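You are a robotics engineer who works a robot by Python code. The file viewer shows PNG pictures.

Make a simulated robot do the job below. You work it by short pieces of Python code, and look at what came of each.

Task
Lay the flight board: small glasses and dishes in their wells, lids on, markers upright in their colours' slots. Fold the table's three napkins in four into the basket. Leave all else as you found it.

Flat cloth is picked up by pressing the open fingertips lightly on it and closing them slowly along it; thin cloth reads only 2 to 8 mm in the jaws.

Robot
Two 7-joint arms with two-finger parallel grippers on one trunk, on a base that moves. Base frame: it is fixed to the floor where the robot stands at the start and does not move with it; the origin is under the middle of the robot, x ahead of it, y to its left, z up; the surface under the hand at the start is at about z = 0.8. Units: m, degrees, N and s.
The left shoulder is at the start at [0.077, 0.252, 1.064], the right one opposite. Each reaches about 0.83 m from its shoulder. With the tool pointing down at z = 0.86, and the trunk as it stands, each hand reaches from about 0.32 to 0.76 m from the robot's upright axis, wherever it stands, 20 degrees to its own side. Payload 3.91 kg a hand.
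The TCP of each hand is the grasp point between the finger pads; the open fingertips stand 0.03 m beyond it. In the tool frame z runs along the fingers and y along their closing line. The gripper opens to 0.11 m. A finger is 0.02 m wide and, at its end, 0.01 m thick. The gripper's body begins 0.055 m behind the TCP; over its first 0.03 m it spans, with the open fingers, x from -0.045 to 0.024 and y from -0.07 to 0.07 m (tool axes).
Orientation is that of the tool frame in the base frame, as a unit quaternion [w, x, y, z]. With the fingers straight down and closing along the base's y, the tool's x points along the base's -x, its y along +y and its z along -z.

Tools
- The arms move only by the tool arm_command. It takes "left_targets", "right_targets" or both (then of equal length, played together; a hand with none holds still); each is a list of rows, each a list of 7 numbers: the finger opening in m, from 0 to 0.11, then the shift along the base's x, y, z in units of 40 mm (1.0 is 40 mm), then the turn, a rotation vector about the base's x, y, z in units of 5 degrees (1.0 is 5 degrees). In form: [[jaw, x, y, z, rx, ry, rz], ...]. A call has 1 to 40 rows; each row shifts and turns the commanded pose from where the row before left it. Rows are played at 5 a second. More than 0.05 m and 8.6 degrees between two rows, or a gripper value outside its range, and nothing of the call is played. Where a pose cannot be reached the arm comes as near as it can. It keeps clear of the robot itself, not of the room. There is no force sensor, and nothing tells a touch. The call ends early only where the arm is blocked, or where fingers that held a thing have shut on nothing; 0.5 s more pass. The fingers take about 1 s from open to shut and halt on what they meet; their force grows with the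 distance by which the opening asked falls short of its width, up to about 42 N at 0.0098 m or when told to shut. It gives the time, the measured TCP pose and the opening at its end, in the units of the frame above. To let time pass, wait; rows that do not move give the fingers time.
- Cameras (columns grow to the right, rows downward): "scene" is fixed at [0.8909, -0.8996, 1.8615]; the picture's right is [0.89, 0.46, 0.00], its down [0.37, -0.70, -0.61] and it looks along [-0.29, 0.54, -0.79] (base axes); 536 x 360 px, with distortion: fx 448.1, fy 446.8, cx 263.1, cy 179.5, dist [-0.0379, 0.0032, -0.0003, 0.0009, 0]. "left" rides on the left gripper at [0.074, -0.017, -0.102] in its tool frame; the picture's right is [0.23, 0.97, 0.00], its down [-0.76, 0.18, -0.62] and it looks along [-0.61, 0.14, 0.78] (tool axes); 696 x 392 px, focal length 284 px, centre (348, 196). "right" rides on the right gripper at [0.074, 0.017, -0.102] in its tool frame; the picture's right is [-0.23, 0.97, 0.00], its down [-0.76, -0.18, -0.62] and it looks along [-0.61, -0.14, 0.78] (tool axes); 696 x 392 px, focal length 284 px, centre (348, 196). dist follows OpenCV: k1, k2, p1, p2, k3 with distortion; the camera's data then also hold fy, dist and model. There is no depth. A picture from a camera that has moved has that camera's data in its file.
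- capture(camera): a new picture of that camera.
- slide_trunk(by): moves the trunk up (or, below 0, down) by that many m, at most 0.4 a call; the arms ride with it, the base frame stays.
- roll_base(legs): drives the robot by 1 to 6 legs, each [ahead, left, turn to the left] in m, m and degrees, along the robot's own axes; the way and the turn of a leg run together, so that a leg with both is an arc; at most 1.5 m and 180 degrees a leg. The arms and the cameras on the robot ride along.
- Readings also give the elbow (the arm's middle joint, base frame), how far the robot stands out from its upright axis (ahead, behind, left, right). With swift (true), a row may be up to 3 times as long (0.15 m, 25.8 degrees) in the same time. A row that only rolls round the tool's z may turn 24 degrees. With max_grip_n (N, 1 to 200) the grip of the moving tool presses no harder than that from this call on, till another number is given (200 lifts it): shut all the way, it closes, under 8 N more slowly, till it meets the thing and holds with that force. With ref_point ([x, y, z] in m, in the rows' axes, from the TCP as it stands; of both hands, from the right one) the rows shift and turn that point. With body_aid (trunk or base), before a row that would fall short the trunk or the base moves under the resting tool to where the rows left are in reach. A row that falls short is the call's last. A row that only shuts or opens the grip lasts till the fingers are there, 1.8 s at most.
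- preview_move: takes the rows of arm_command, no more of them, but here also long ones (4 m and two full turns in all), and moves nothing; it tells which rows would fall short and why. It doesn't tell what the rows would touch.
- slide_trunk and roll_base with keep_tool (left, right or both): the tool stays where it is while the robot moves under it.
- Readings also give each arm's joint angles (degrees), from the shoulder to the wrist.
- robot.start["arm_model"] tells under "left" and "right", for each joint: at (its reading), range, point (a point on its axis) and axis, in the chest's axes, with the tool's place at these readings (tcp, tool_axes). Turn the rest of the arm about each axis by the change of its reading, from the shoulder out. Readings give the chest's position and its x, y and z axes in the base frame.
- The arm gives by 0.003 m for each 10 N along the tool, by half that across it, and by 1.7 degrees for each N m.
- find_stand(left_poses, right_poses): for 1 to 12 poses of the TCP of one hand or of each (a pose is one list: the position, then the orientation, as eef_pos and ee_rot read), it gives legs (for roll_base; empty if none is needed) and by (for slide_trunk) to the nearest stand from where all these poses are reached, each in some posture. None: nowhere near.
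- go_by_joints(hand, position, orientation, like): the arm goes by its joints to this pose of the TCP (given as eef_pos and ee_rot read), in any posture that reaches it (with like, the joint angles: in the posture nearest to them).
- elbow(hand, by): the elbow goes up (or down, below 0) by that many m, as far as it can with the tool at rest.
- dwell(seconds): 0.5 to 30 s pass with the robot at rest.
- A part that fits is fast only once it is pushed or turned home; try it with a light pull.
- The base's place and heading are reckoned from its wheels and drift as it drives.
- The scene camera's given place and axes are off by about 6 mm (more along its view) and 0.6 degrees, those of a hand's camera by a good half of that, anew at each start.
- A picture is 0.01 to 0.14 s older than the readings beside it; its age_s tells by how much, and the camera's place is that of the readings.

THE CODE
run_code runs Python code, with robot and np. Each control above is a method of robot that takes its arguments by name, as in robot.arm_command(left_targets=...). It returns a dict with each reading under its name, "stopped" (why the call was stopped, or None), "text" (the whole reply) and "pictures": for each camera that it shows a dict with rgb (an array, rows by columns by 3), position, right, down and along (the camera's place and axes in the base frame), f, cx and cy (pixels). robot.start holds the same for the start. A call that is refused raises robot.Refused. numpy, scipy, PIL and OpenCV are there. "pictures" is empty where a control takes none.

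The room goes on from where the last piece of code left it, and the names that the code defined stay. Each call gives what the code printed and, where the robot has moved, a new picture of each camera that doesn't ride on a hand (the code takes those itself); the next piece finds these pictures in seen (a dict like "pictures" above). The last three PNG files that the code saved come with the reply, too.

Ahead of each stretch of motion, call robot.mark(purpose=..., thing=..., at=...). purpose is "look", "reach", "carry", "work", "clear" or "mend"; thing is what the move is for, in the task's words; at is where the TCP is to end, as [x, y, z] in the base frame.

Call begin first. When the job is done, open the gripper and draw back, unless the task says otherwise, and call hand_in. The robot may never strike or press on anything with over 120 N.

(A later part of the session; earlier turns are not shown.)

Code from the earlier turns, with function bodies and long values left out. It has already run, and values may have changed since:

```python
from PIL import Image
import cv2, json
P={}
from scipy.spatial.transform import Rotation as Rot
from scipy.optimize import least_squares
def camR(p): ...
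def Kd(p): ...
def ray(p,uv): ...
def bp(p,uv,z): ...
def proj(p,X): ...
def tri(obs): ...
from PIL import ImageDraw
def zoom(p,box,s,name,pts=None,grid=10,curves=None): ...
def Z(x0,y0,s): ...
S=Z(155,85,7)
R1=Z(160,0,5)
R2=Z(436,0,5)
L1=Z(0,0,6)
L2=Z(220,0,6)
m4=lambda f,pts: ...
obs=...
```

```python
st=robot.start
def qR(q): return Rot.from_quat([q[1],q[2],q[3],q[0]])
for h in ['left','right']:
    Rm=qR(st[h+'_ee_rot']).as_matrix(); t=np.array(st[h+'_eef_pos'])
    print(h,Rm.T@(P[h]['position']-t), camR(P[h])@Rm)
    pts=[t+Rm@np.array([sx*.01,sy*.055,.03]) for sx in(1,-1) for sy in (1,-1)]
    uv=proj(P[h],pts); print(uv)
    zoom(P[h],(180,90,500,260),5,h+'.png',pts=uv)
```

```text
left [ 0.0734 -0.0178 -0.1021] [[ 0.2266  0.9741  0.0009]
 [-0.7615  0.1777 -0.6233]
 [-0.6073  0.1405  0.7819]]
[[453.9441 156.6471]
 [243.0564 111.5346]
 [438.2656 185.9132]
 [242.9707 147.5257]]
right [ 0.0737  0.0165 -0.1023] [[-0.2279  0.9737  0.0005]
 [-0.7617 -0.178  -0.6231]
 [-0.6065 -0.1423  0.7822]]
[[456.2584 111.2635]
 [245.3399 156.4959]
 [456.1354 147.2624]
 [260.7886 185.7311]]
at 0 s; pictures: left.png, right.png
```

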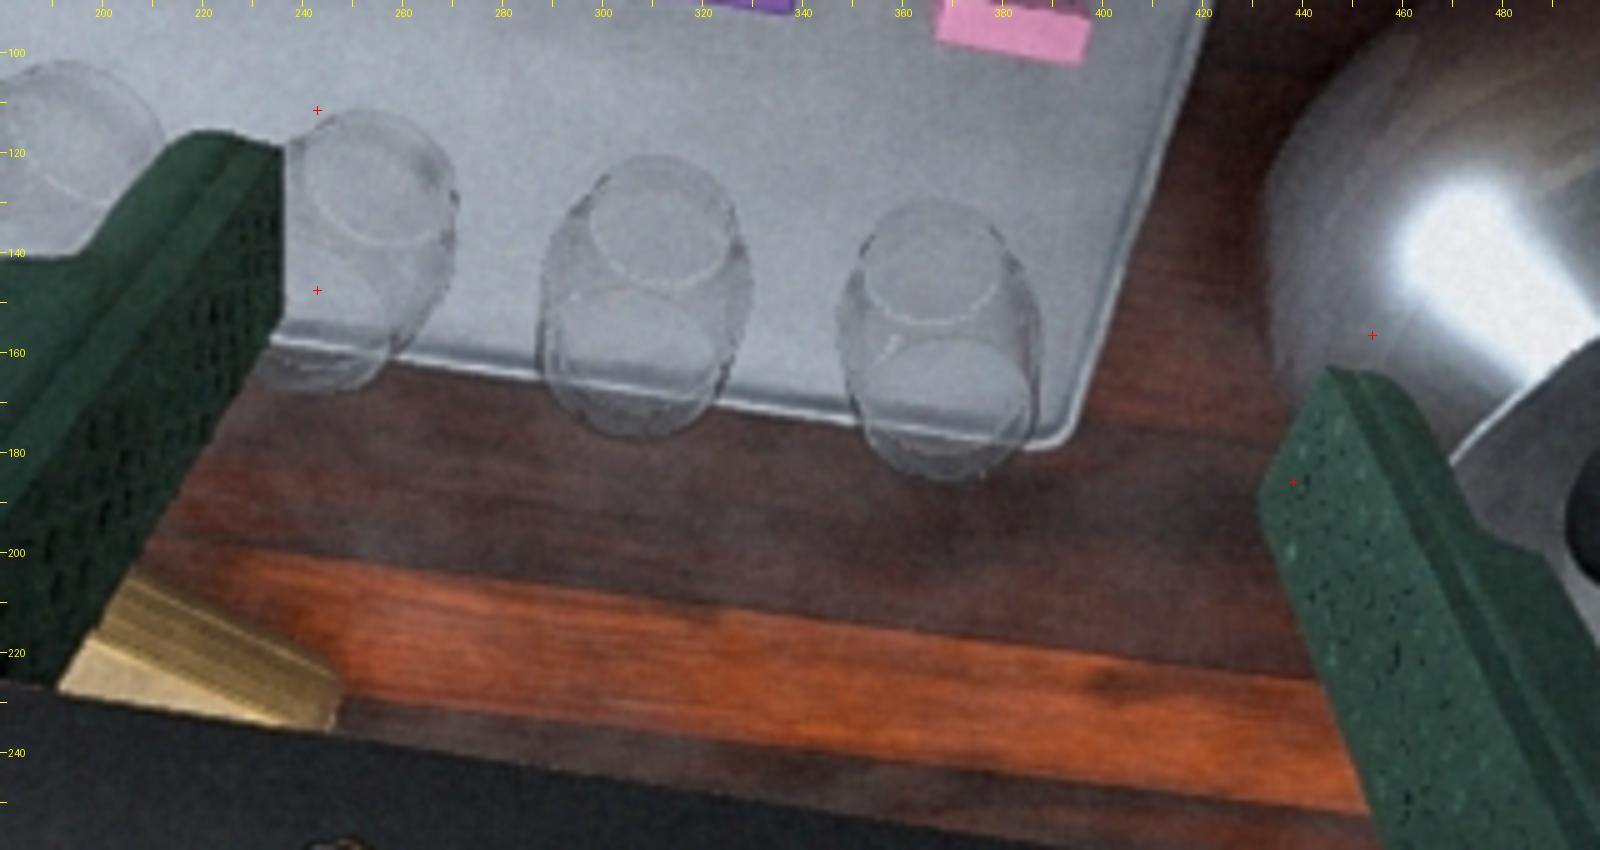

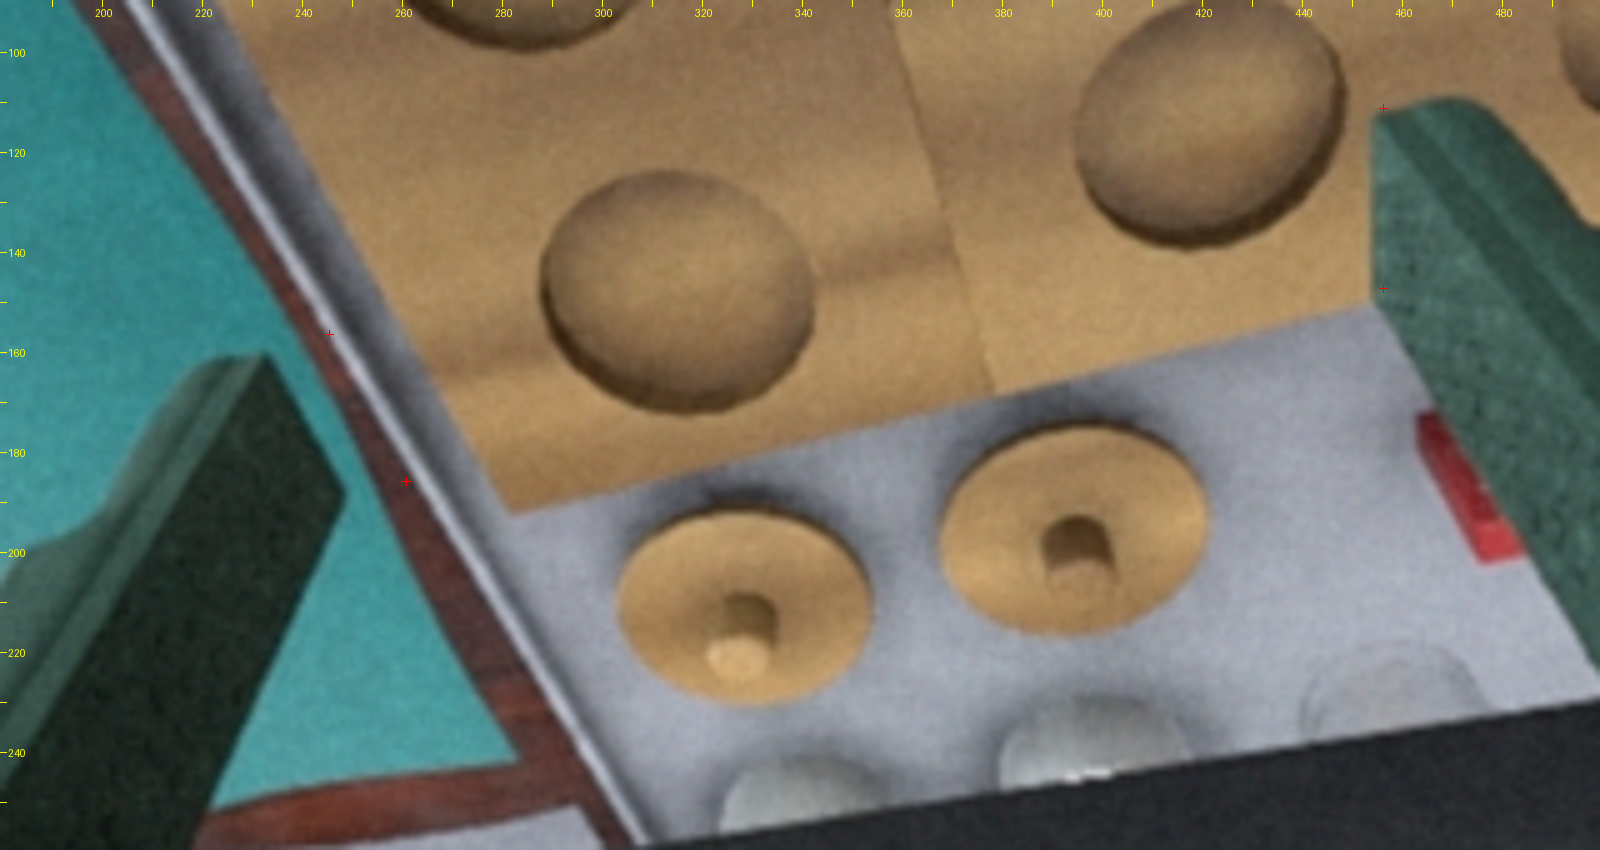

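```python
MOUNT={}
for h in ['left','right']:
    Rm=qR(st[h+'_ee_rot']).as_matrix(); t=np.array(st[h+'_eef_pos'])
    MOUNT[h]=(Rm.T@(P[h]['position']-t), camR(P[h])@Rm)
# symmetric nominal mount
pm=(MOUNT['left'][0]*[1,-1,1]+MOUNT['right'][0])/2
print(pm)
FL=Z(180,90,5)
fing={'left':[((1,1),0.11,FL(1328,366)),((1,-1),0.11,FL(284,147)),((-1,1),0.11,FL(1256,497)),((-1,-1),0.11,FL(284,322))],
      'right':[((1,1),0.11,FL(1373,114)),((1,-1),0.11,FL(267,353)),((-1,1),0.11,FL(1373,301)),((-1,-1),0.11,FL(346,494))]}
PICS={'scene':dict(P['scene'],cam='scene')}
for h in ['left','right']:
    PICS[h]=dict(P[h],cam=h)
def corr(p,off,terr=None):
    # off: camera-frame shift(3)+rotvec(3); terr: world shift + rotvec of the tool
    q=dict(p); Rc=camR(p)
    pos=np.array(p['position'])+Rc.T@off[:3]
    Rn=Rot.from_rotvec(off[3:]).as_matrix().T@Rc
    if terr is not None:
        Rt=Rot.from_rotvec(terr[3:]).as_matrix()
        t,_=toolpose(p)
        pos=t+Rt@(pos-t)+terr[:3]; Rn=Rn@Rt.T
    q['position']=pos; q['right'],q['down'],q['along']=Rn
    return q
def toolpose(p):
    mp,mR=MOUNT[p['cam']]
    Rm=camR(p).T@mR
    u,_,vt=np.linalg.svd(Rm); Rm=u@vt
    return np.array(p['position'])-Rm@mp,Rm
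def fproj(p,X):
    c=(np.atleast_2d(X)-p['position'])@camR(p).T
    n=c[:,:2]/c[:,2:]
    if 'dist' in p:
        k1,k2,p1,p2,k3=p['dist']; r2=(n**2).sum(1); x,y=n.T
        f=1+k1*r2+k2*r2**2
        n=np.c_[x*f+2*p1*x*y+p2*(r2+2*x*x),y*f+p1*(r2+2*y*y)+2*p2*x*y]
    return n*[p['f'],p.get('fy',p['f'])]+[p['cx'],p['cy']]
zgroups={'board':['b_nr','b_fr','b_fl','slot_purple','wd1','wd2','g1','g2','g3'],'table':['teal_a','teal_b','grey_a'],
 'knob':['k1','k2'],'mtop':['red','yellow','purple','pink','p_t1','p_t2','p_t3','p_t4'],'tray':['p_b1','p_b2'],'drim':['d1','d2']}
SIG={k:1.0 for k in obs}
for k in ['wd1','wd2','g1','g2','g3','d1','d2']: SIG[k]=2.0
def BA(verbose=True):
    global OFF,TERR,PTS,ZG,FG
    names=list(obs); hp=[k for k in PICS if PICS[k]['cam']!='scene' and any(k in o for o in obs.values())]
    gz=list(zgroups); zof={n:g for g in gz for n in zgroups[g]}
    X0={}
    for n in names:
        if n in PTS: X0[n]=PTS[n]
        elif len(obs[n])>1: X0[n]=tri([(PICS[c],uv) for c,uv in obs[n].items()])[0]
        else:
            c,uv=list(obs[n].items())[0]; X0[n]=bp(PICS[c],uv,ZG.get(zof[n],0.81))
    x0=np.r_[OFF['scene'],OFF['left'],OFF['right'],np.zeros(3),np.concatenate([TERR.get(k,np.zeros(6)) for k in hp]),[ZG.get(g,0.82) for g in gz],np.concatenate([X0[n] for n in names])]
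    def unpack(x):
        off={'scene':x[0:6],'left':x[6:12],'right':x[12:18]}; fg=x[18:21]; i=21
        te={k:x[i+6*j:i+6*j+6] for j,k in enumerate(hp)}; i+=6*len(hp)
        zg=dict(zip(gz,x[i:i+len(gz)])); i+=len(gz)
        return off,fg,te,zg,dict(zip(names,x[i:].reshape(-1,3)))
    bypic={}
    for n in names:
        for c,uv in obs[n].items(): bypic.setdefault(c,[]).append((n,uv))
    def res(x,detail=False):
        off,fg,te,zg,X=unpack(x); r=[];D={}
        r.append(off['scene']/[.005,.005,.012,.008,.008,.008])
        for h in['left','right']:
            r.append(off[h]/[.003,.003,.006,.005,.005,.005])
            base=dict(P[h],position=MOUNT[h][0],right=MOUNT[h][1][0],down=MOUNT[h][1][1],along=MOUNT[h][1][2])
            q=corr(base,off[h])
            e=np.array([fproj(q,[sx*(.01+fg[0]),sy*(w/2+fg[1]),.03+fg[2]])[0]-uv for (sx,sy),w,uv in fing[h]])
            r.append(e.ravel()/0.7); D['f'+h]=e
        r.append(fg/[.001,.0004,.001])
        for k in hp: r.append(te[k]/[.002,.002,.002,.004,.004,.004])
        for c,l in bypic.items():
            q=corr(PICS[c],off[PICS[c]['cam']],te.get(c))
            e=fproj(q,np.array([X[n] for n,_ in l]))-np.array([uv for _,uv in l])
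            s=np.array([SIG.get(n,1) for n,_ in l])[:,None]*(0.4 if PICS[c]['cam']=='scene' else 0.6)
            r.append((e/s).ravel()); D[c]={n:np.round(ee,1) for (n,_),ee in zip(l,e)}
        r.append(np.array([(X[n][2]-zg[zof[n]])/.0004 for n in names if n in zof]))
        return D if detail else np.concatenate(r)
    s=least_squares(res,x0,x_scale=0.003,loss='soft_l1',f_scale=2)
    OFF,FG,TERR,ZG,PTS=unpack(s.x)
    if verbose:
        print('cost',s.cost); print('OFF',OFF); print('FG',FG); print('TERR',TERR); print('ZG',ZG)
        D=res(s.x,True)
        for k,v in D.items():
            if isinstance(v,dict): print(k,{n:tuple(e) for n,e in v.items() if np.abs(e).max()>1.0})
            else: print(k,v.round(1).tolist())
OFF={k:np.zeros(6) for k in ['scene','left','right']};TERR={};PTS={};ZG={}
BA()
for k,v in PTS.items(): print(k,v)
```

```text
[ 0.0736  0.0172 -0.1022]
cost 17.36656875967533
OFF {'scene': array([-0.0013,  0.0016,  0.0008, -0.0086,  0.0039, -0.0031]), 'left': array([ 0.0041, -0.0025, -0.0025, -0.0008, -0.0008,  0.0012]), 'right': array([ 0.0037, -0.0021,  0.007 ,  0.0005,  0.0012, -0.001 ])}
FG [-0.0004  0.0001 -0.0004]
TERR {'left': array([ 0.    , -0.0003,  0.0008, -0.0035, -0.0014,  0.0022]), 'right': array([ 0.0001,  0.0005, -0.0006,  0.0007, -0.    , -0.0013])}
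ZG {'board': np.float64(0.8160348450010608), 'table': np.float64(0.794962040331228), 'knob': np.float64(0.8243837223409696), 'mtop': np.float64(0.8407362190734078), 'tray': np.float64(0.8003260115439423), 'drim': np.float64(0.8300617393438896)}
fleft [[-0.1, -0.2], [-0.1, 0.2], [0.0, 1.1], [0.4, -1.2]]
fright [[-0.0, 0.3], [-0.3, -0.4], [-0.0, -0.6], [0.4, 0.8]]
scene {}
right {}
left {}
b_nr [ 0.3189 -0.3905  0.816 ]
b_fr [ 0.4786 -0.3797  0.8159]
b_fl [0.4485 0.0794 0.8161]
slot_purple [ 0.3583 -0.2264  0.8161]
k1 [ 0.5233 -0.3395  0.8245]
k2 [ 0.5181 -0.259   0.8242]
teal_a [ 0.3218 -0.4274  0.7951]
teal_b [ 0.5739 -0.4183  0.795 ]
grey_a [ 0.5955 -0.4085  0.7948]
red [ 0.5118 -0.1621  0.8408]
yellow [ 0.5075 -0.093   0.8407]
purple [ 0.5028 -0.0231  0.8408]
pink [0.4986 0.0467 0.8407]
p_t1 [ 0.4986 -0.0411  0.8404]
p_t2 [ 0.4967 -0.0061  0.8409]
p_t3 [ 0.5071 -0.0051  0.8407]
p_t4 [ 0.5096 -0.0399  0.8409]
p_b1 [ 0.4987 -0.0405  0.8004]
p_b2 [ 0.4964 -0.0059  0.8003]
wd1 [ 0.3539 -0.3321  0.8161]
wd2 [ 0.434  -0.327   0.8161]
g1 [ 0.4227 -0.2226  0.8161]
g2 [ 0.4172 -0.1373  0.816 ]
g3 [ 0.4117 -0.0521  0.816 ]
d1 [ 0.608  -0.3433  0.8301]
d2 [ 0.603  -0.2639  0.8301]
at 0 s; pictures: none, as the robot has not moved
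```

```python
def C(k):
    p=PICS[k]; return corr(p,OFF[p['cam']],TERR.get(k))
def ortho(p,z,xr,yr,res,name=None,step=0.05,marks=None,circles=None,polys=None,gain=1):
    # image up = +x, image left = +y
    xs=np.arange(xr[1],xr[0],-res); ys=np.arange(yr[1],yr[0],-res)
    XX,YY=np.meshgrid(xs,ys,indexing='ij')
    X=np.c_[XX.ravel(),YY.ravel(),np.full(XX.size,z)]
    uv=fproj(p,X).astype(np.float32)
    behind=((X-p['position'])@np.array(p['along']))<0.01; uv[behind]=-10
    im=cv2.remap(p['rgb'],uv[:,0].reshape(XX.shape),uv[:,1].reshape(XX.shape),cv2.INTER_CUBIC)
    raw=im.copy()
    if gain!=1:
        m=im[im.sum(2)>0].mean(); im=np.clip((im.astype(float)-m)*gain+128,0,255).astype(np.uint8)
    im=Image.fromarray(im); d=ImageDraw.Draw(im)
    T=lambda x,y:((yr[1]-y)/res,(xr[1]-x)/res)
    for x in np.arange(np.ceil(xr[0]/step)*step,xr[1],step):
        a=T(x,0)[1]; d.line([(0,a),(8,a)],fill='yellow'); d.text((10,a-5),'%.2f'%x,fill='yellow')
    for y in np.arange(np.ceil(yr[0]/step)*step,yr[1],step):
        a=T(0,y)[0]; d.line([(a,0),(a,8)],fill='yellow'); d.text((a-12,10),'%.2f'%y,fill='yellow')
    for m in (marks if marks is not None else []):
        a,b=T(m[0],m[1]); d.line([(a-5,b),(a+5,b)],fill='red'); d.line([(a,b-5),(a,b+5)],fill='red')
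    for c in (circles or []):
        a,b=T(c[0],c[1]); r=c[2]/res; d.ellipse([a-r,b-r,a+r,b+r],outline=(0,255,0))
    for pl in (polys or []):
        d.line([T(q[0],q[1]) for q in list(pl)+[pl[0]]],fill=(0,255,0))
    if name: im.save(name)
    return raw
ortho(C('scene'),0.795,(0.2,1.15),(-0.95,0.45),0.001,'a.png');
ortho(C('scene'),0.816,(0.26,0.52),(-0.42,0.12),0.0004,'b.png',step=0.02);
ortho(C('right'),0.816,(0.26,0.52),(-0.42,0.12),0.0004,'c.png',step=0.02);
```

```text
at 0 s; pictures: a.png, b.png, c.png
```

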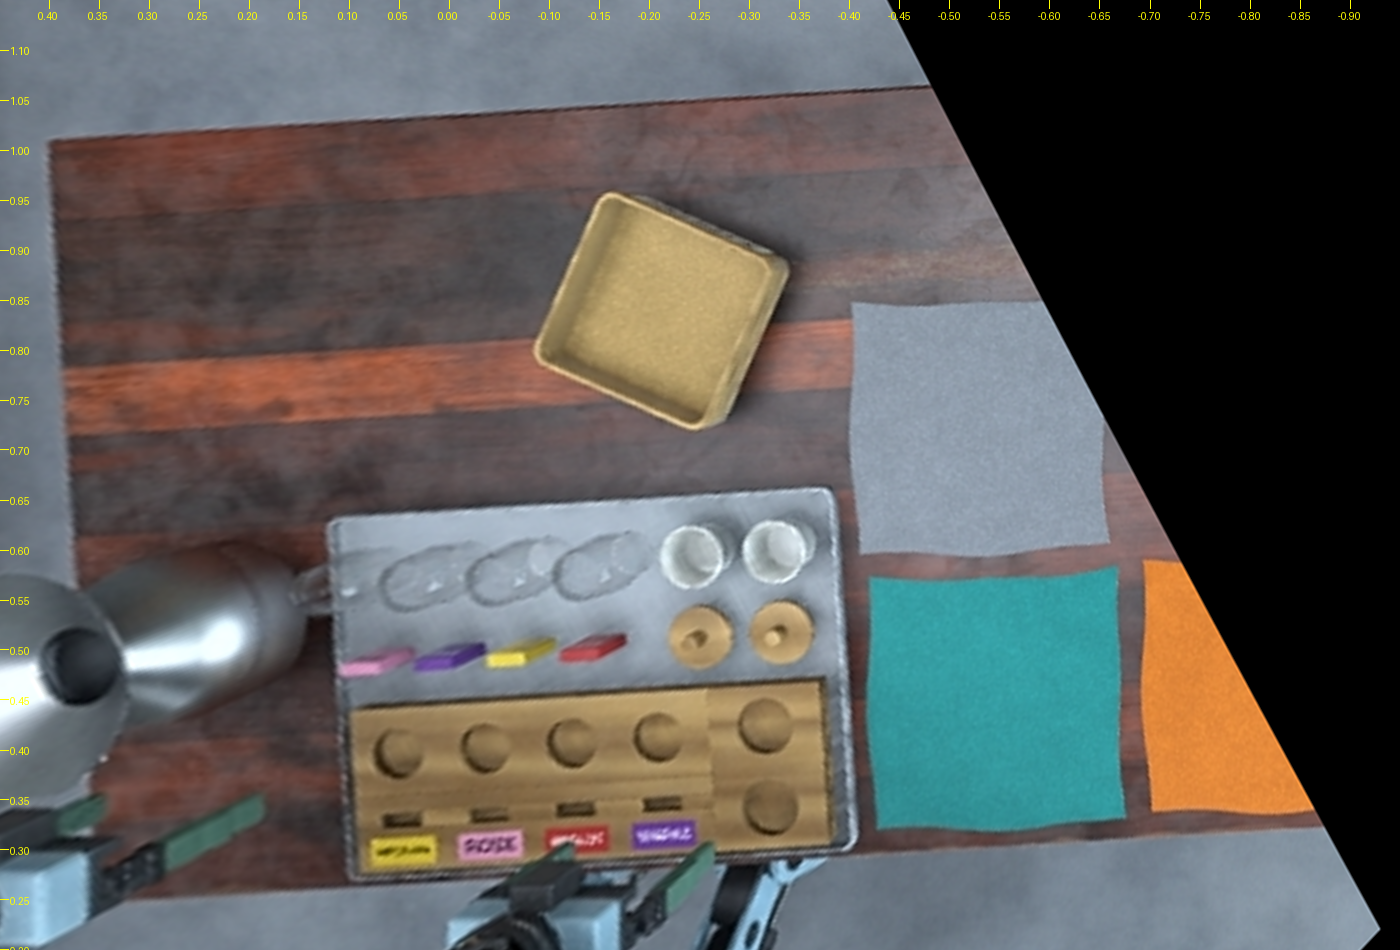

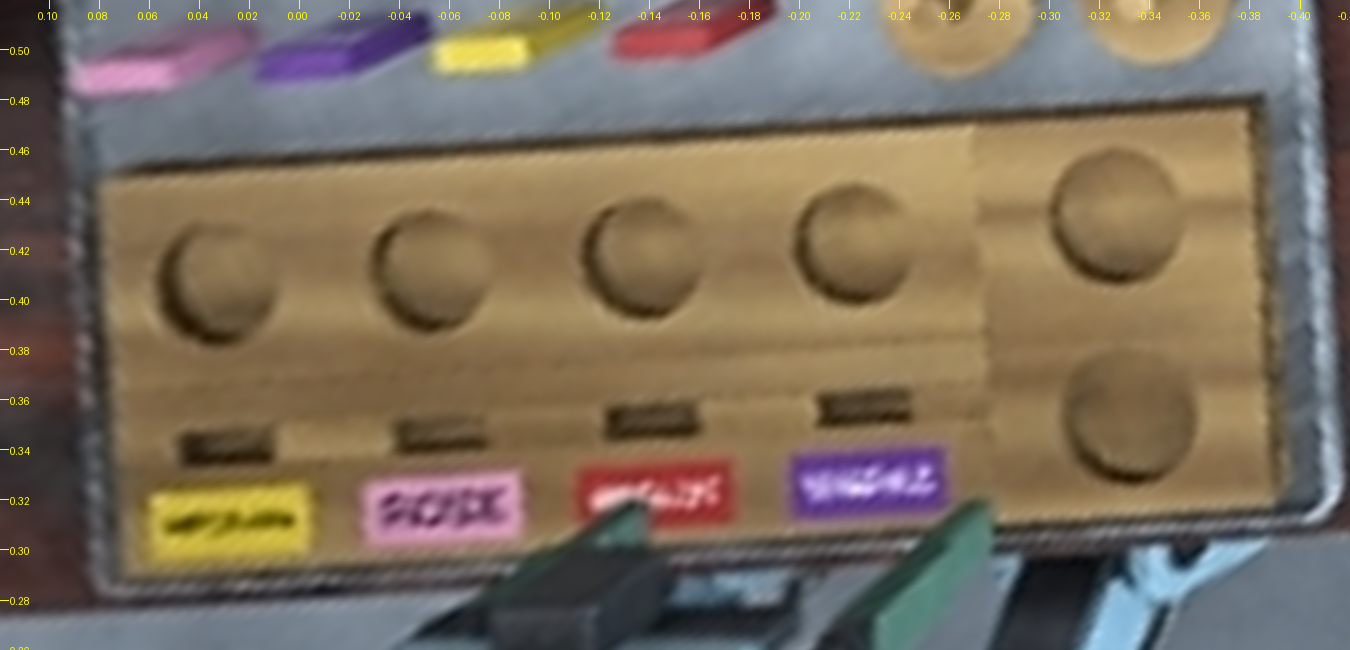

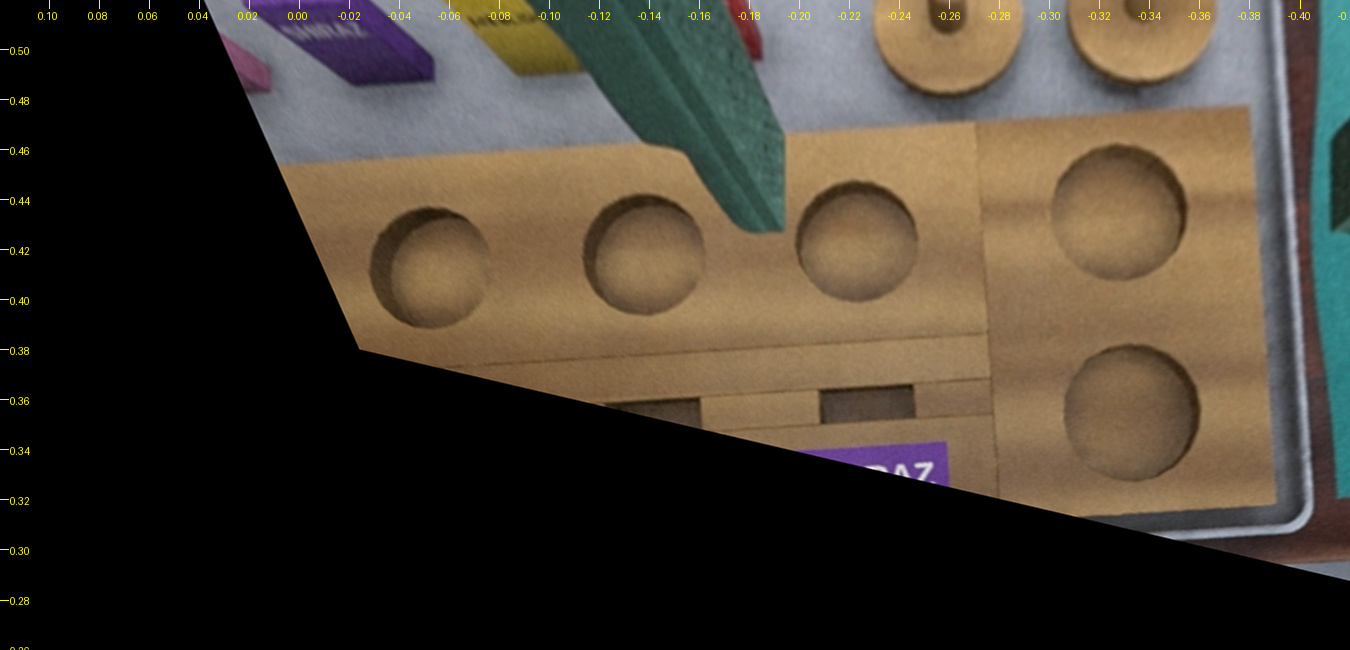

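```python
def circ(c,r,z,n=60):
    a=np.linspace(0,2*np.pi,n+1); return np.c_[c[0]+r*np.cos(a),c[1]+r*np.sin(a),np.full(n+1,z)]
def fitcirc(views,z=None,z0=0.83,r=None):
    # views: list of (pic, pixel points)
    def f(x):
        zz=z if z is not None else x[3]; rr=r if r is not None else x[2]
        return np.concatenate([np.linalg.norm(bp(p,np.array(uv),zz)[:,:2]-x[:2],axis=1)-rr for p,uv in views])
    c0=bp(views[0][0],np.array(views[0][1]),z if z is not None else z0).mean(0)
    s=least_squares(f,[c0[0],c0[1],0.02,z0]); 
    return s.x if z is None else np.r_[s.x[:3],z], np.abs(s.fun).max()
cs,cl,cr=C('scene'),C('left'),C('right')
M=lambda f,l:[f(*a) for a in l]
print('d1 rim',fitcirc([(cl,M(L1,[(168,565),(230,497),(340,521),(450,597),(508,700),(480,762),(420,780),(300,745),(200,655)])),(cs,M(S,[(693,1001),(773,934),(854,1000),(773,1068),(718,953),(830,1049)]))]))
print('d2 rim',fitcirc([(cl,M(L1,[(590,650),(620,580),(680,563),(790,603),(880,700),(905,770),(820,836),(700,800),(620,725)])),(cs,M(S,[(777,845),(855,780),(932,845),(855,910)]))]))
print('lid1',fitcirc([(cl,M(L1,[(78,70),(130,205),(250,318),(390,353),(478,270),(420,130)])),(cr,M(R1,[(716,1055),(840,960),(974,1060),(850,1156),(750,1122),(940,995)]))]))
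print('lid2',fitcirc([(cl,M(L1,[(552,170),(650,66),(800,130),(912,320),(805,423),(650,355)])),(cr,M(R1,[(1040,990),(1185,875),(1309,970),(1165,1087),(1080,912),(1270,1047)]))]))
def enh(p,box,s,name,lo,hi,curves=None):
    q=dict(p); g=p['rgb'].astype(float); q['rgb']=np.clip((g-lo)/(hi-lo)*255,0,255).astype(np.uint8)
    zoom(q,box,s,name,curves=curves)
enh(cl,(270,105,410,200),10,'a.png',70,190)
enh(cs,(265,105,335,205),12,'b.png',90,210)
enh(cl,(140,90,290,185),10,'c.png',70,190)
```

```text
d1 rim (array([ 0.6086, -0.3429,  0.0302,  0.8309]), np.float64(0.0010395705283590233))
d2 rim (array([ 0.6038, -0.2638,  0.0302,  0.8308]), np.float64(0.0014193357556216216))
lid1 (array([ 0.5238, -0.3388,  0.0313,  0.809 ]), np.float64(0.0011211351057578978))
lid2 (array([ 0.5183, -0.259 ,  0.0309,  0.809 ]), np.float64(0.0005081493800674769))
at 0 s; pictures: a.png, b.png, c.png
```

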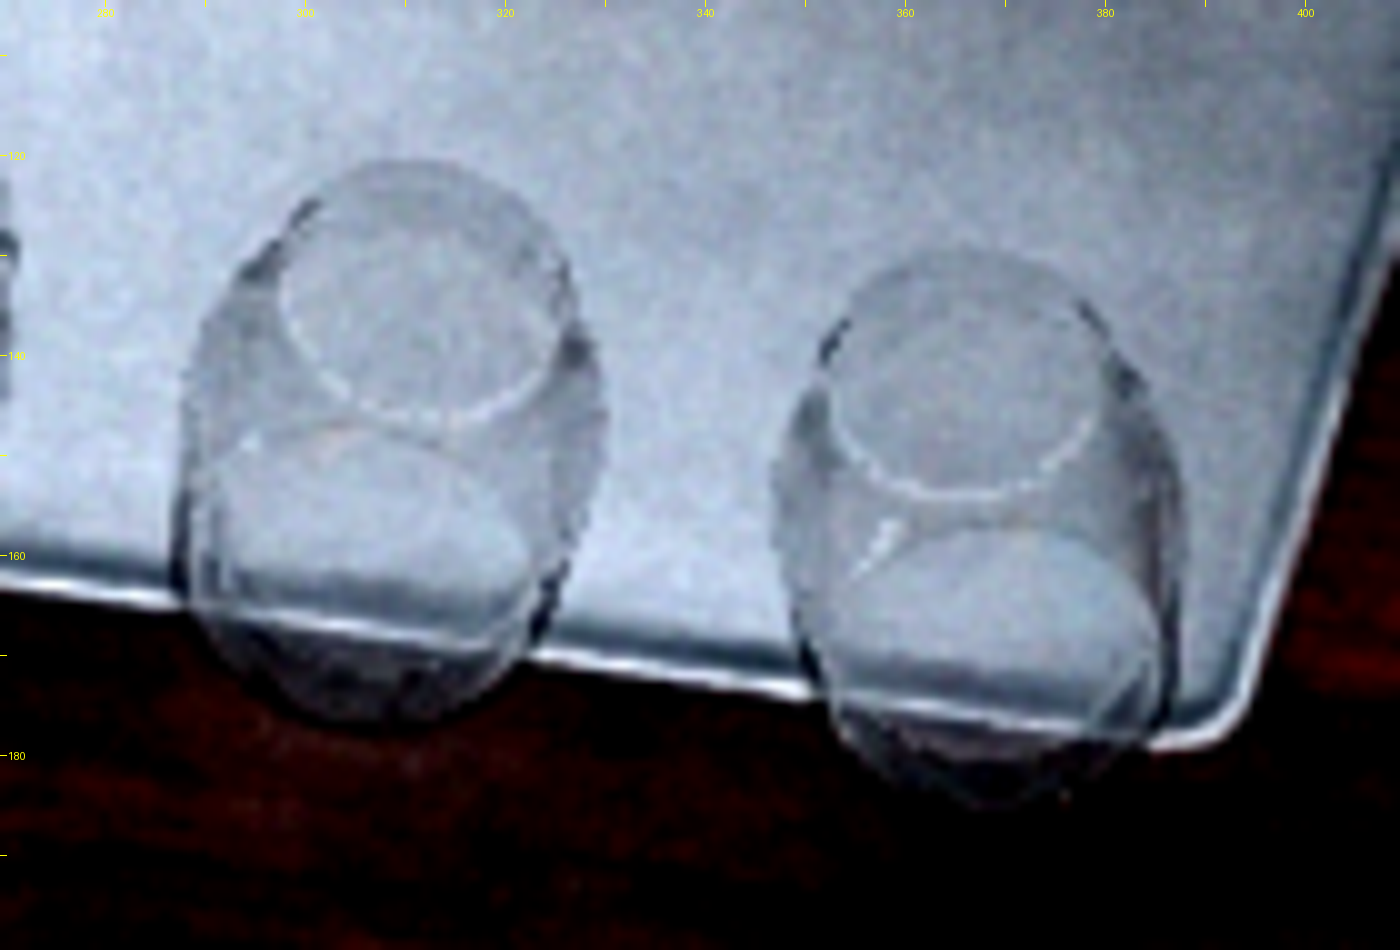

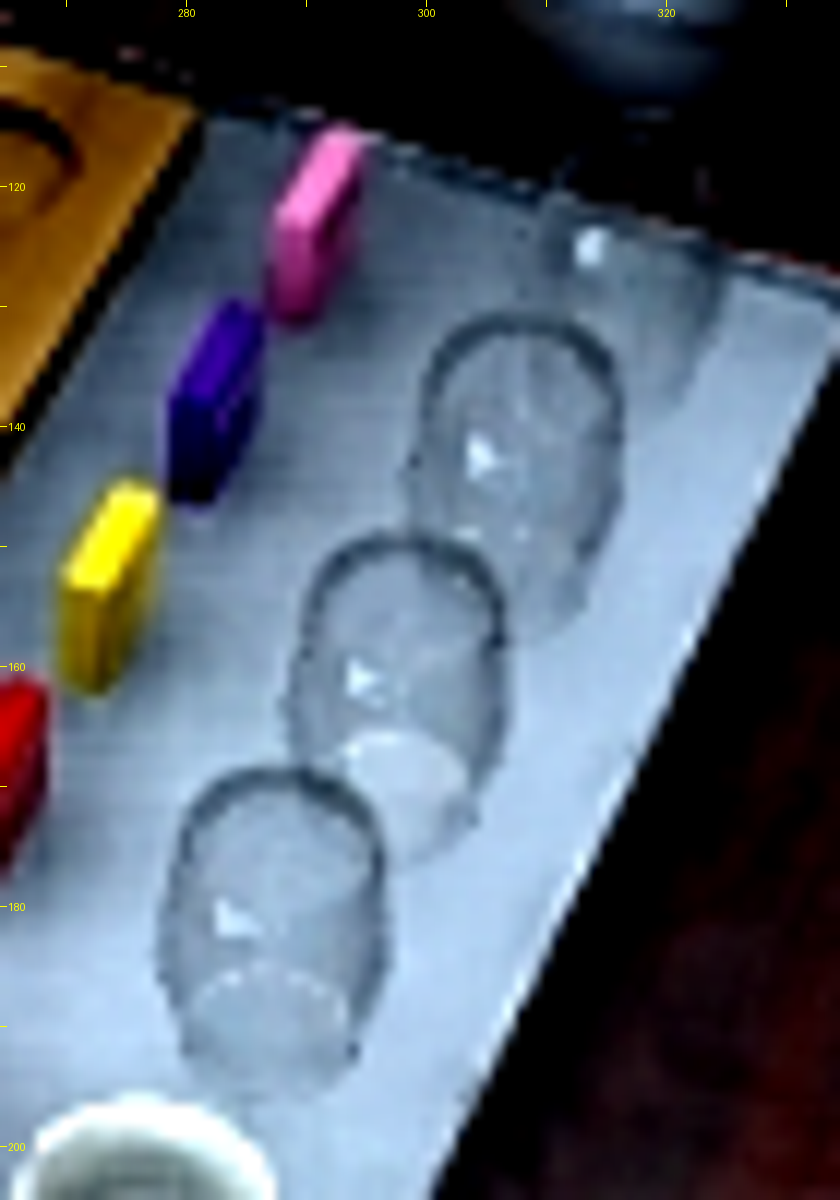

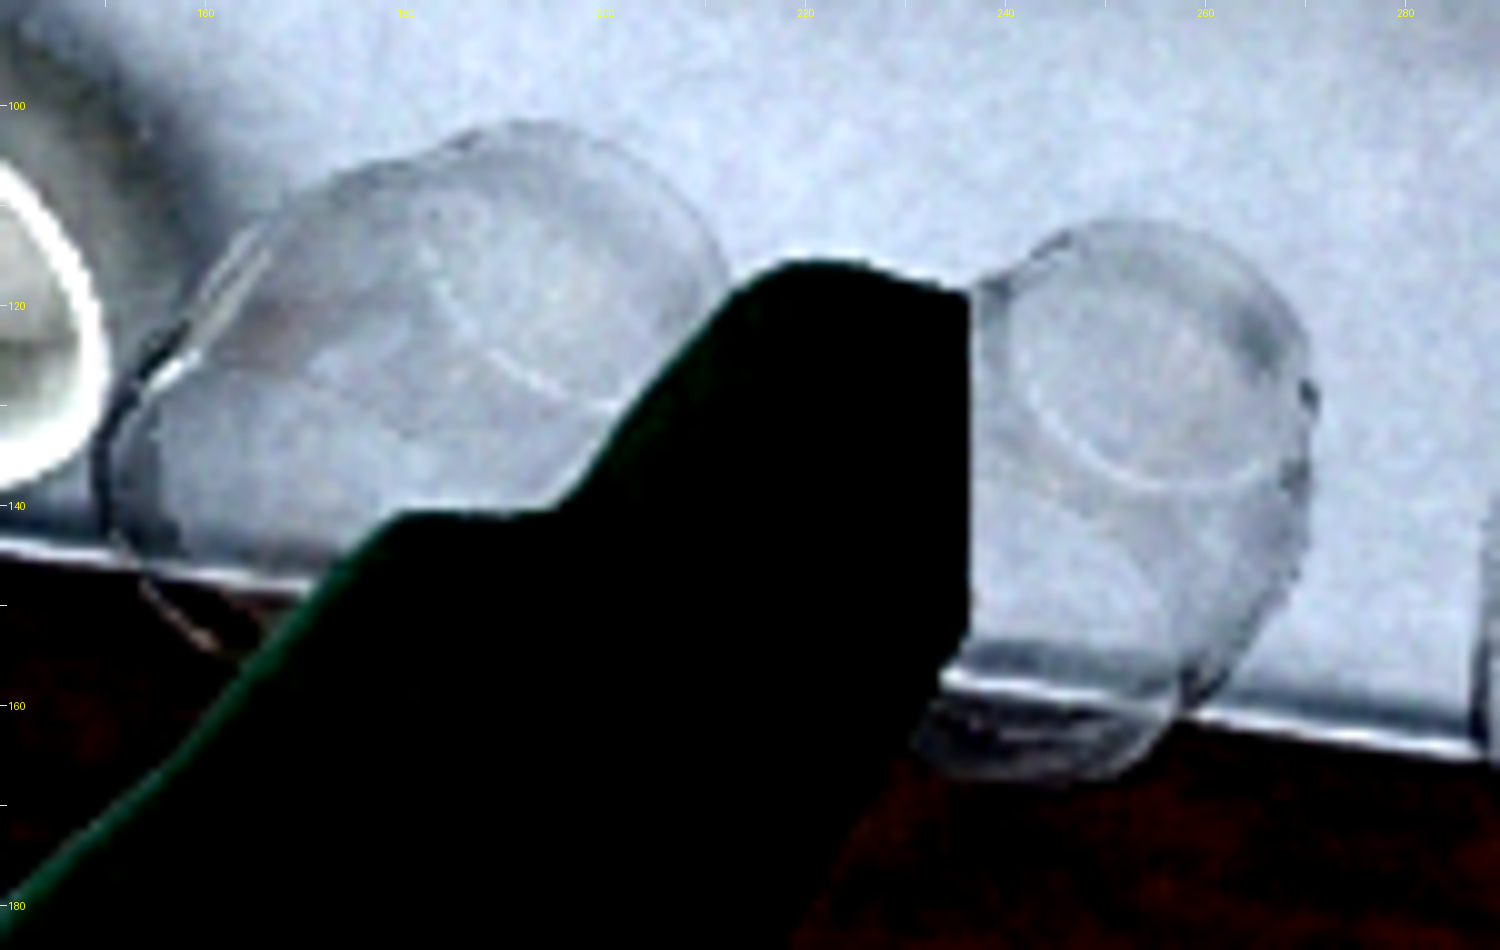

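```python
A=Z(270,105,10);B=Z(265,105,12);Cc=Z(140,90,10)
ZT=0.8005
print('g3 foot',fitcirc([(cl,M(A,[(305,205),(350,170),(410,159),(480,175),(540,220),(568,275)]))],z=ZT))
print('g4 foot',fitcirc([(cl,M(A,[(835,330),(890,270),(960,250),(1030,263),(1090,310)]))],z=ZT))
print('g2 foot',fitcirc([(cl,M(Cc,[(1050,245),(1130,218),(1220,243),(1290,310),(1312,380)])),(cs,M(B,[(475,820),(410,865)]))],z=ZT))
print('g1 foot',fitcirc([(cl,M(Cc,[(450,145),(530,120),(620,145),(700,215),(727,280)])),(cs,M(B,[(183,1050),(260,1100),(355,1055)]))],z=ZT))
for z in (0.807,0.81):
  print('g3 in',fitcirc([(cl,M(A,[(280,300),(320,385),(420,418),(520,395),(557,335),(400,225)]))],z=z))
  print('g4 in',fitcirc([(cl,M(A,[(830,405),(880,478),(960,497),(1050,468),(1098,405)]))],z=z))
print('g3 rim',fitcirc([(cl,M(A,[(188,590),(240,675),(380,722),(480,690),(535,620),(350,425),(200,480)])),(cs,M(B,[(422,395),(455,335),(525,312),(595,340),(624,400)]))],z0=0.87))
print('g2 rim',fitcirc([(cl,M(Cc,[(1178,690),(1140,760),(1040,785),(930,757),(1150,590)])),(cs,M(B,[(302,615),(335,555),(400,532),(475,560),(506,620)]))],z0=0.87))
print('g1 rim',fitcirc([(cl,M(Cc,[(95,470),(140,385),(140,585),(215,652),(230,355)])),(cs,M(B,[(176,850),(210,790),(280,763),(355,790),(387,860)]))],z0=0.87))
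print('d1 foot',fitcirc([(cl,M(L1,[(385,479),(470,510),(550,580),(577,650)])),(cr,M(R1,[(825,1255),(850,1217),(900,1202),(960,1215)])),(cs,M(S,[(712,1060),(770,1093),(830,1065)]))],z=ZT))
print('d2 foot',fitcirc([(cl,M(L1,[(790,543),(870,572),(935,650),(950,700)])),(cr,M(R1,[(1100,1210),(1130,1160),(1195,1143),(1260,1165),(1290,1205)]))],z=ZT))
```

```text
g3 foot (array([ 0.5881, -0.0276,  0.0215,  0.8005]), np.float64(0.00020161456288015148))
g4 foot (array([0.5831, 0.0524, 0.0212, 0.8005]), np.float64(0.00020113255861192378))
g2 foot (array([ 0.5936, -0.1068,  0.0215,  0.8005]), np.float64(0.0011880728710078337))
g1 foot (array([ 0.5981, -0.1859,  0.0212,  0.8005]), np.float64(0.0013552427885552068))
g3 in (array([ 0.5886, -0.0274,  0.0176,  0.807 ]), np.float64(0.002499926412681222))
g4 in (array([0.579 , 0.0508, 0.0201, 0.807 ]), np.float64(0.0003476005637231966))
g3 in (array([ 0.5871, -0.0273,  0.0175,  0.81  ]), np.float64(0.0024797045799314563))
g4 in (array([0.5775, 0.0503, 0.02  , 0.81  ]), np.float64(0.00034479495281093675))
g3 rim (array([ 0.5879, -0.0273,  0.023 ,  0.877 ]), np.float64(0.0028698508292350003))
g2 rim (array([ 0.5927, -0.1082,  0.0229,  0.8775]), np.float64(0.0024032550247785264))
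g1 rim (array([ 0.5991, -0.186 ,  0.024 ,  0.8761]), np.float64(0.0011797722192195687))
d1 foot (array([ 0.6079, -0.3432,  0.0246,  0.8005]), np.float64(0.0013086982395005171))
d2 foot (array([ 0.6039, -0.2643,  0.0254,  0.8005]), np.float64(0.001403547964240616))
at 0 s; pictures: none, as the robot has not moved
```

```python
GL=[(0.5985,-0.1862),(0.5933,-0.1070),(0.5881,-0.0275),(0.5831,0.0522)]
prof=[(0.0212,0),(0.0215,0.009),(0.0265,0.033),(0.022,0.076)]
def gcur(p,G,prof=prof,z0=ZT): return [fproj(p,circ(g,r,z0+h)) for g in G for r,h in prof]
enh(cl,(270,105,410,200),10,'a.png',70,190,curves=gcur(cl,GL))
enh(cs,(265,105,335,205),12,'b.png',90,210,curves=gcur(cs,GL))
zoom(cs,(285,30,425,290),5,'c.png')
```

```text
at 0 s; pictures: a.png, b.png, c.png
```

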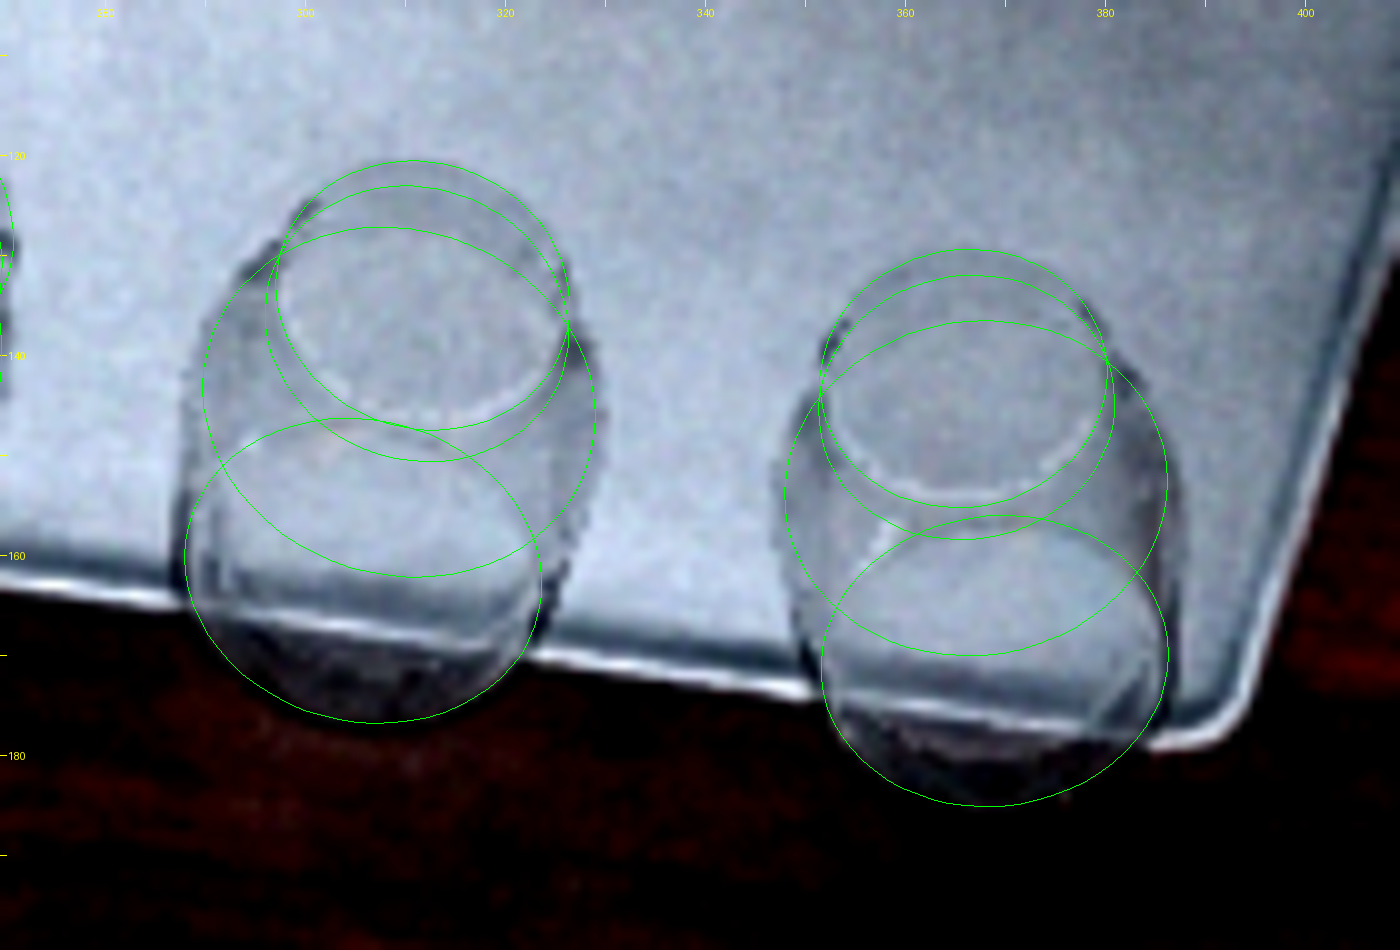

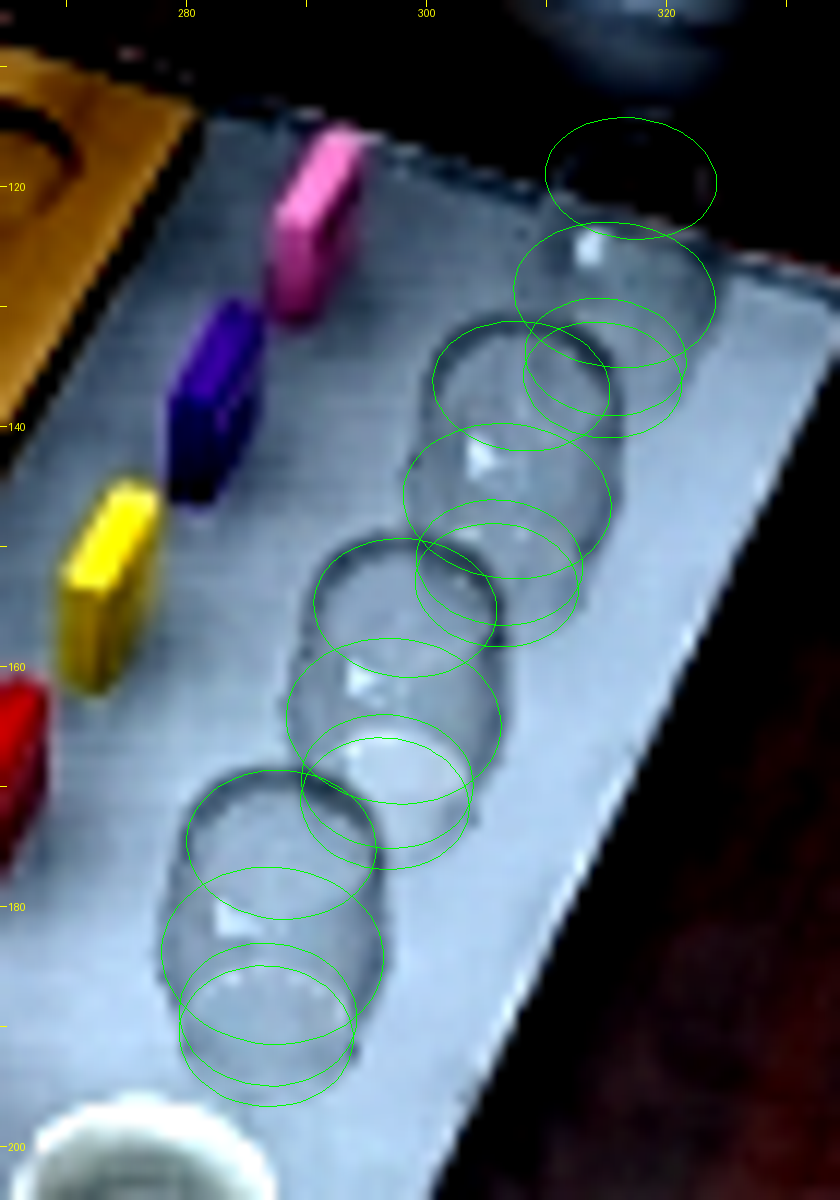

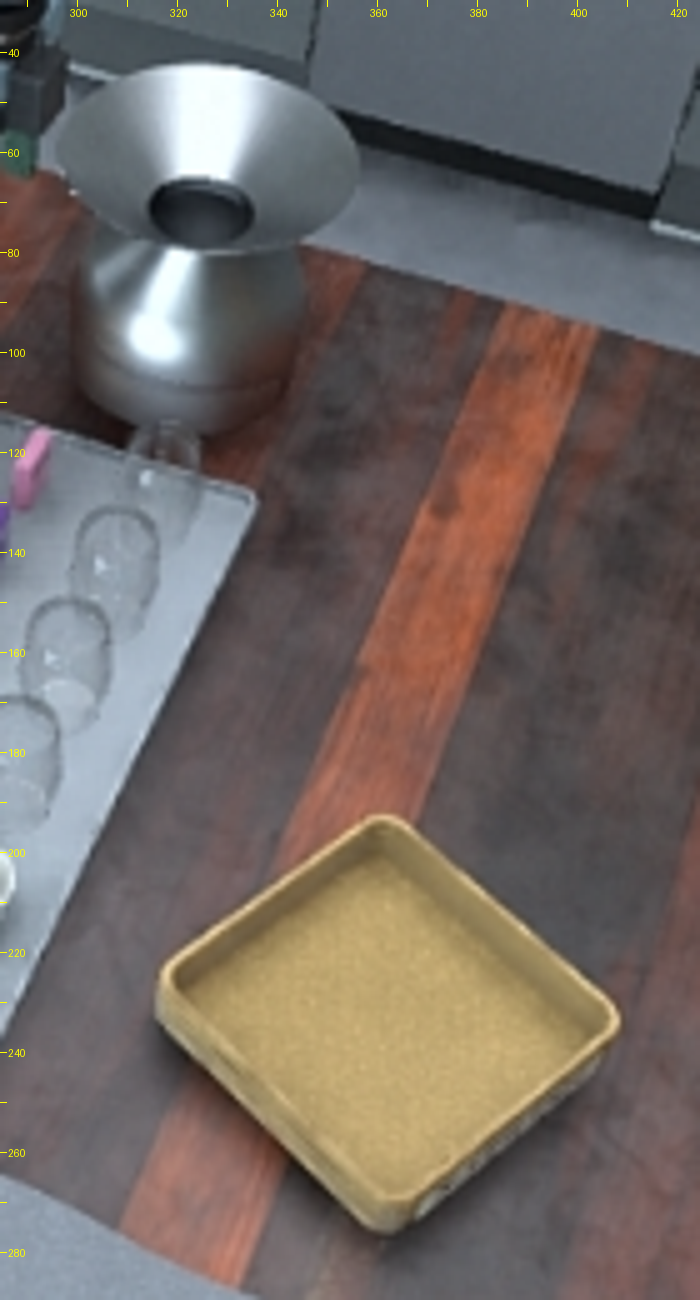

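```python
H2=Z(0,0,2); SC=Z(285,30,5)
print('spit rim',fitcirc([(cl,M(H2,[(945,365),(1050,287),(1200,248),(1300,280),(1330,330),(1280,430),(1150,523),(1075,543)])),(cs,M(SC,[(55,150),(205,62),(360,170),(230,252),(110,80),(310,95)]))],z0=1.0))
for z in (0.825,0.835): print('basket',bp(cs,np.array(M(SC,[(381,806),(630,1018),(385,1213),(150,982)])),z))
print('basket out',bp(cs,np.array(M(SC,[(385,1240),(157,1013)])),0.795))
N=Z(40,190,4)
print('teal',bp(cs,np.array(M(N,[(484,104),(802,243),(615,579),(270,403)])),0.796))
print('grey',bp(cs,np.array(M(N,[(838,247),(1196,401),(652,586)])),0.796))
print('orange',bp(cs,np.array(M(N,[(251,443),(597,622)])),0.796))
print('table edge',bp(cs,np.array(M(N,[(485,72),(42,678),(1556,400),(1490,678)])),0.795))
print('slot',bp(cr,np.array(M(R1,[(1123,187),(1372,104),(1381,203),(1143,277)])),0.816))
for nm,pp in [('red',M(L1,[(1087,339),(1289,367),(1294,433),(1096,404)])),('yellow',M(L2,[(156,407),(350,432),(350,499),(160,467)])),('purple',M(L2,[(537,472),(717,499),(711,557),(528,530)])),('pink',M(L2,[(893,534),(1071,561),(1057,618),(883,589)]))]:
    X=bp(cl,np.array(pp),0.8407); l=(X[1]-X[0]+X[2]-X[3])/2; t=(X[3]-X[0]+X[2]-X[1])/2
    print(nm,X.mean(0),np.linalg.norm(l),np.linalg.norm(t),np.degrees(np.arctan2(-l[0],l[1])))
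print('g4 well',fitcirc([(cl,M(L2,[(895,10),(930,105),(1020,155),(1120,115),(1174,10)])),(cs,M(S,[(710,235),(764,198),(818,235),(764,272)]))],z=0.816))
for nm,pp in [('wd1',M(R1,[(433,290),(480,175),(570,144),(700,190),(771,350),(730,460),(625,503),(500,450)])),('wd2',M(R1,[(638,735),(690,645),(770,619),(870,655),(917,750),(880,835),(790,866),(680,820)])),('g1',M(R1,[(1173,590),(1220,490),(1330,443),(1420,480),(1447,545),(1400,650),(1290,702),(1205,670)])),('g2',M(R2,[(279,480),(340,360),(490,289),(560,320),(584,385),(520,510),(380,578),(305,550)])),('g3',M(R2,[(820,370),(900,225),(1100,109),(1165,140),(1180,195),(1090,350),(905,442),(840,420)]))]:
    print(nm,fitcirc([(cr,pp)],z=0.816))
# well depth: far bottom edge in g3
for z in (0.810,0.808,0.806,0.804): print(z,np.linalg.norm(bp(cr,np.array(M(R2,[(1128,170),(1090,255),(1000,345),(900,408)])),z)[:,:2]-[0.4125,-0.0527],axis=1))
```

```text
spit rim (array([0.5329, 0.2143, 0.0945, 0.9714]), np.float64(0.0038231336057845677))
basket [[ 0.7924 -0.1034  0.825 ]
 [ 0.9598 -0.1739  0.825 ]
 [ 0.8828 -0.3429  0.825 ]
 [ 0.7229 -0.2732  0.825 ]]
basket [[ 0.7933 -0.1111  0.835 ]
 [ 0.9592 -0.1809  0.835 ]
 [ 0.8829 -0.3483  0.835 ]
 [ 0.7245 -0.2792  0.835 ]]
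basket out [[ 0.8879 -0.3411  0.795 ]
 [ 0.7295 -0.2715  0.795 ]]
teal [[ 0.3208 -0.4274  0.796 ]
 [ 0.5731 -0.4184  0.796 ]
 [ 0.5857 -0.6665  0.796 ]
 [ 0.3326 -0.6756  0.796 ]]
grey [[ 0.5958 -0.4098  0.796 ]
 [ 0.8481 -0.4004  0.796 ]
 [ 0.6073 -0.6597  0.796 ]]
orange [[ 0.3393 -0.7022  0.796 ]
 [ 0.5902 -0.6928  0.796 ]]
table edge [[ 0.3049 -0.4043  0.795 ]
 [ 0.3245 -0.8724  0.795 ]
 [ 1.0508 -0.2934  0.795 ]
 [ 1.0634 -0.4803  0.795 ]]
slot [[ 0.3529 -0.2461  0.816 ]
 [ 0.3505 -0.208   0.816 ]
 [ 0.3643 -0.2073  0.816 ]
 [ 0.3663 -0.2449  0.816 ]]
red [ 0.5119 -0.1621  0.8407] 0.035579808507842973 0.01151313519470006 5.29156616434174
yellow [ 0.5075 -0.093   0.8407] 0.03562136020845125 0.011565830260342436 4.905159150642721
purple [ 0.5031 -0.0231  0.8407] 0.03514574775608101 0.0111032752672111 4.886393391387724
pink [0.4987 0.0468 0.8407] 0.03561350938751647 0.011126925638712206 4.289355045530445
g4 well (array([0.4069, 0.0324, 0.0246, 0.816 ]), np.float64(0.0015500063377807058))
wd1 (array([ 0.3549, -0.3325,  0.0276,  0.816 ]), np.float64(0.0003375083485218852))
wd2 (array([ 0.4351, -0.327 ,  0.0274,  0.816 ]), np.float64(0.00045657394210337973))
g1 (array([ 0.4233, -0.2228,  0.0245,  0.816 ]), np.float64(0.000505785950782895))
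g2 (array([ 0.4181, -0.1374,  0.0242,  0.816 ]), np.float64(0.0003840854193101276))
g3 (array([ 0.4132, -0.0517,  0.0242,  0.816 ]), np.float64(0.001434701642348761))
0.81 [0.0228 0.0192 0.0166 0.0209]
0.808 [0.0241 0.021  0.0184 0.0217]
0.806 [0.0254 0.0229 0.0203 0.0227]
0.804 [0.0268 0.0248 0.0221 0.0237]
at 0 s; pictures: none, as the robot has not moved
```

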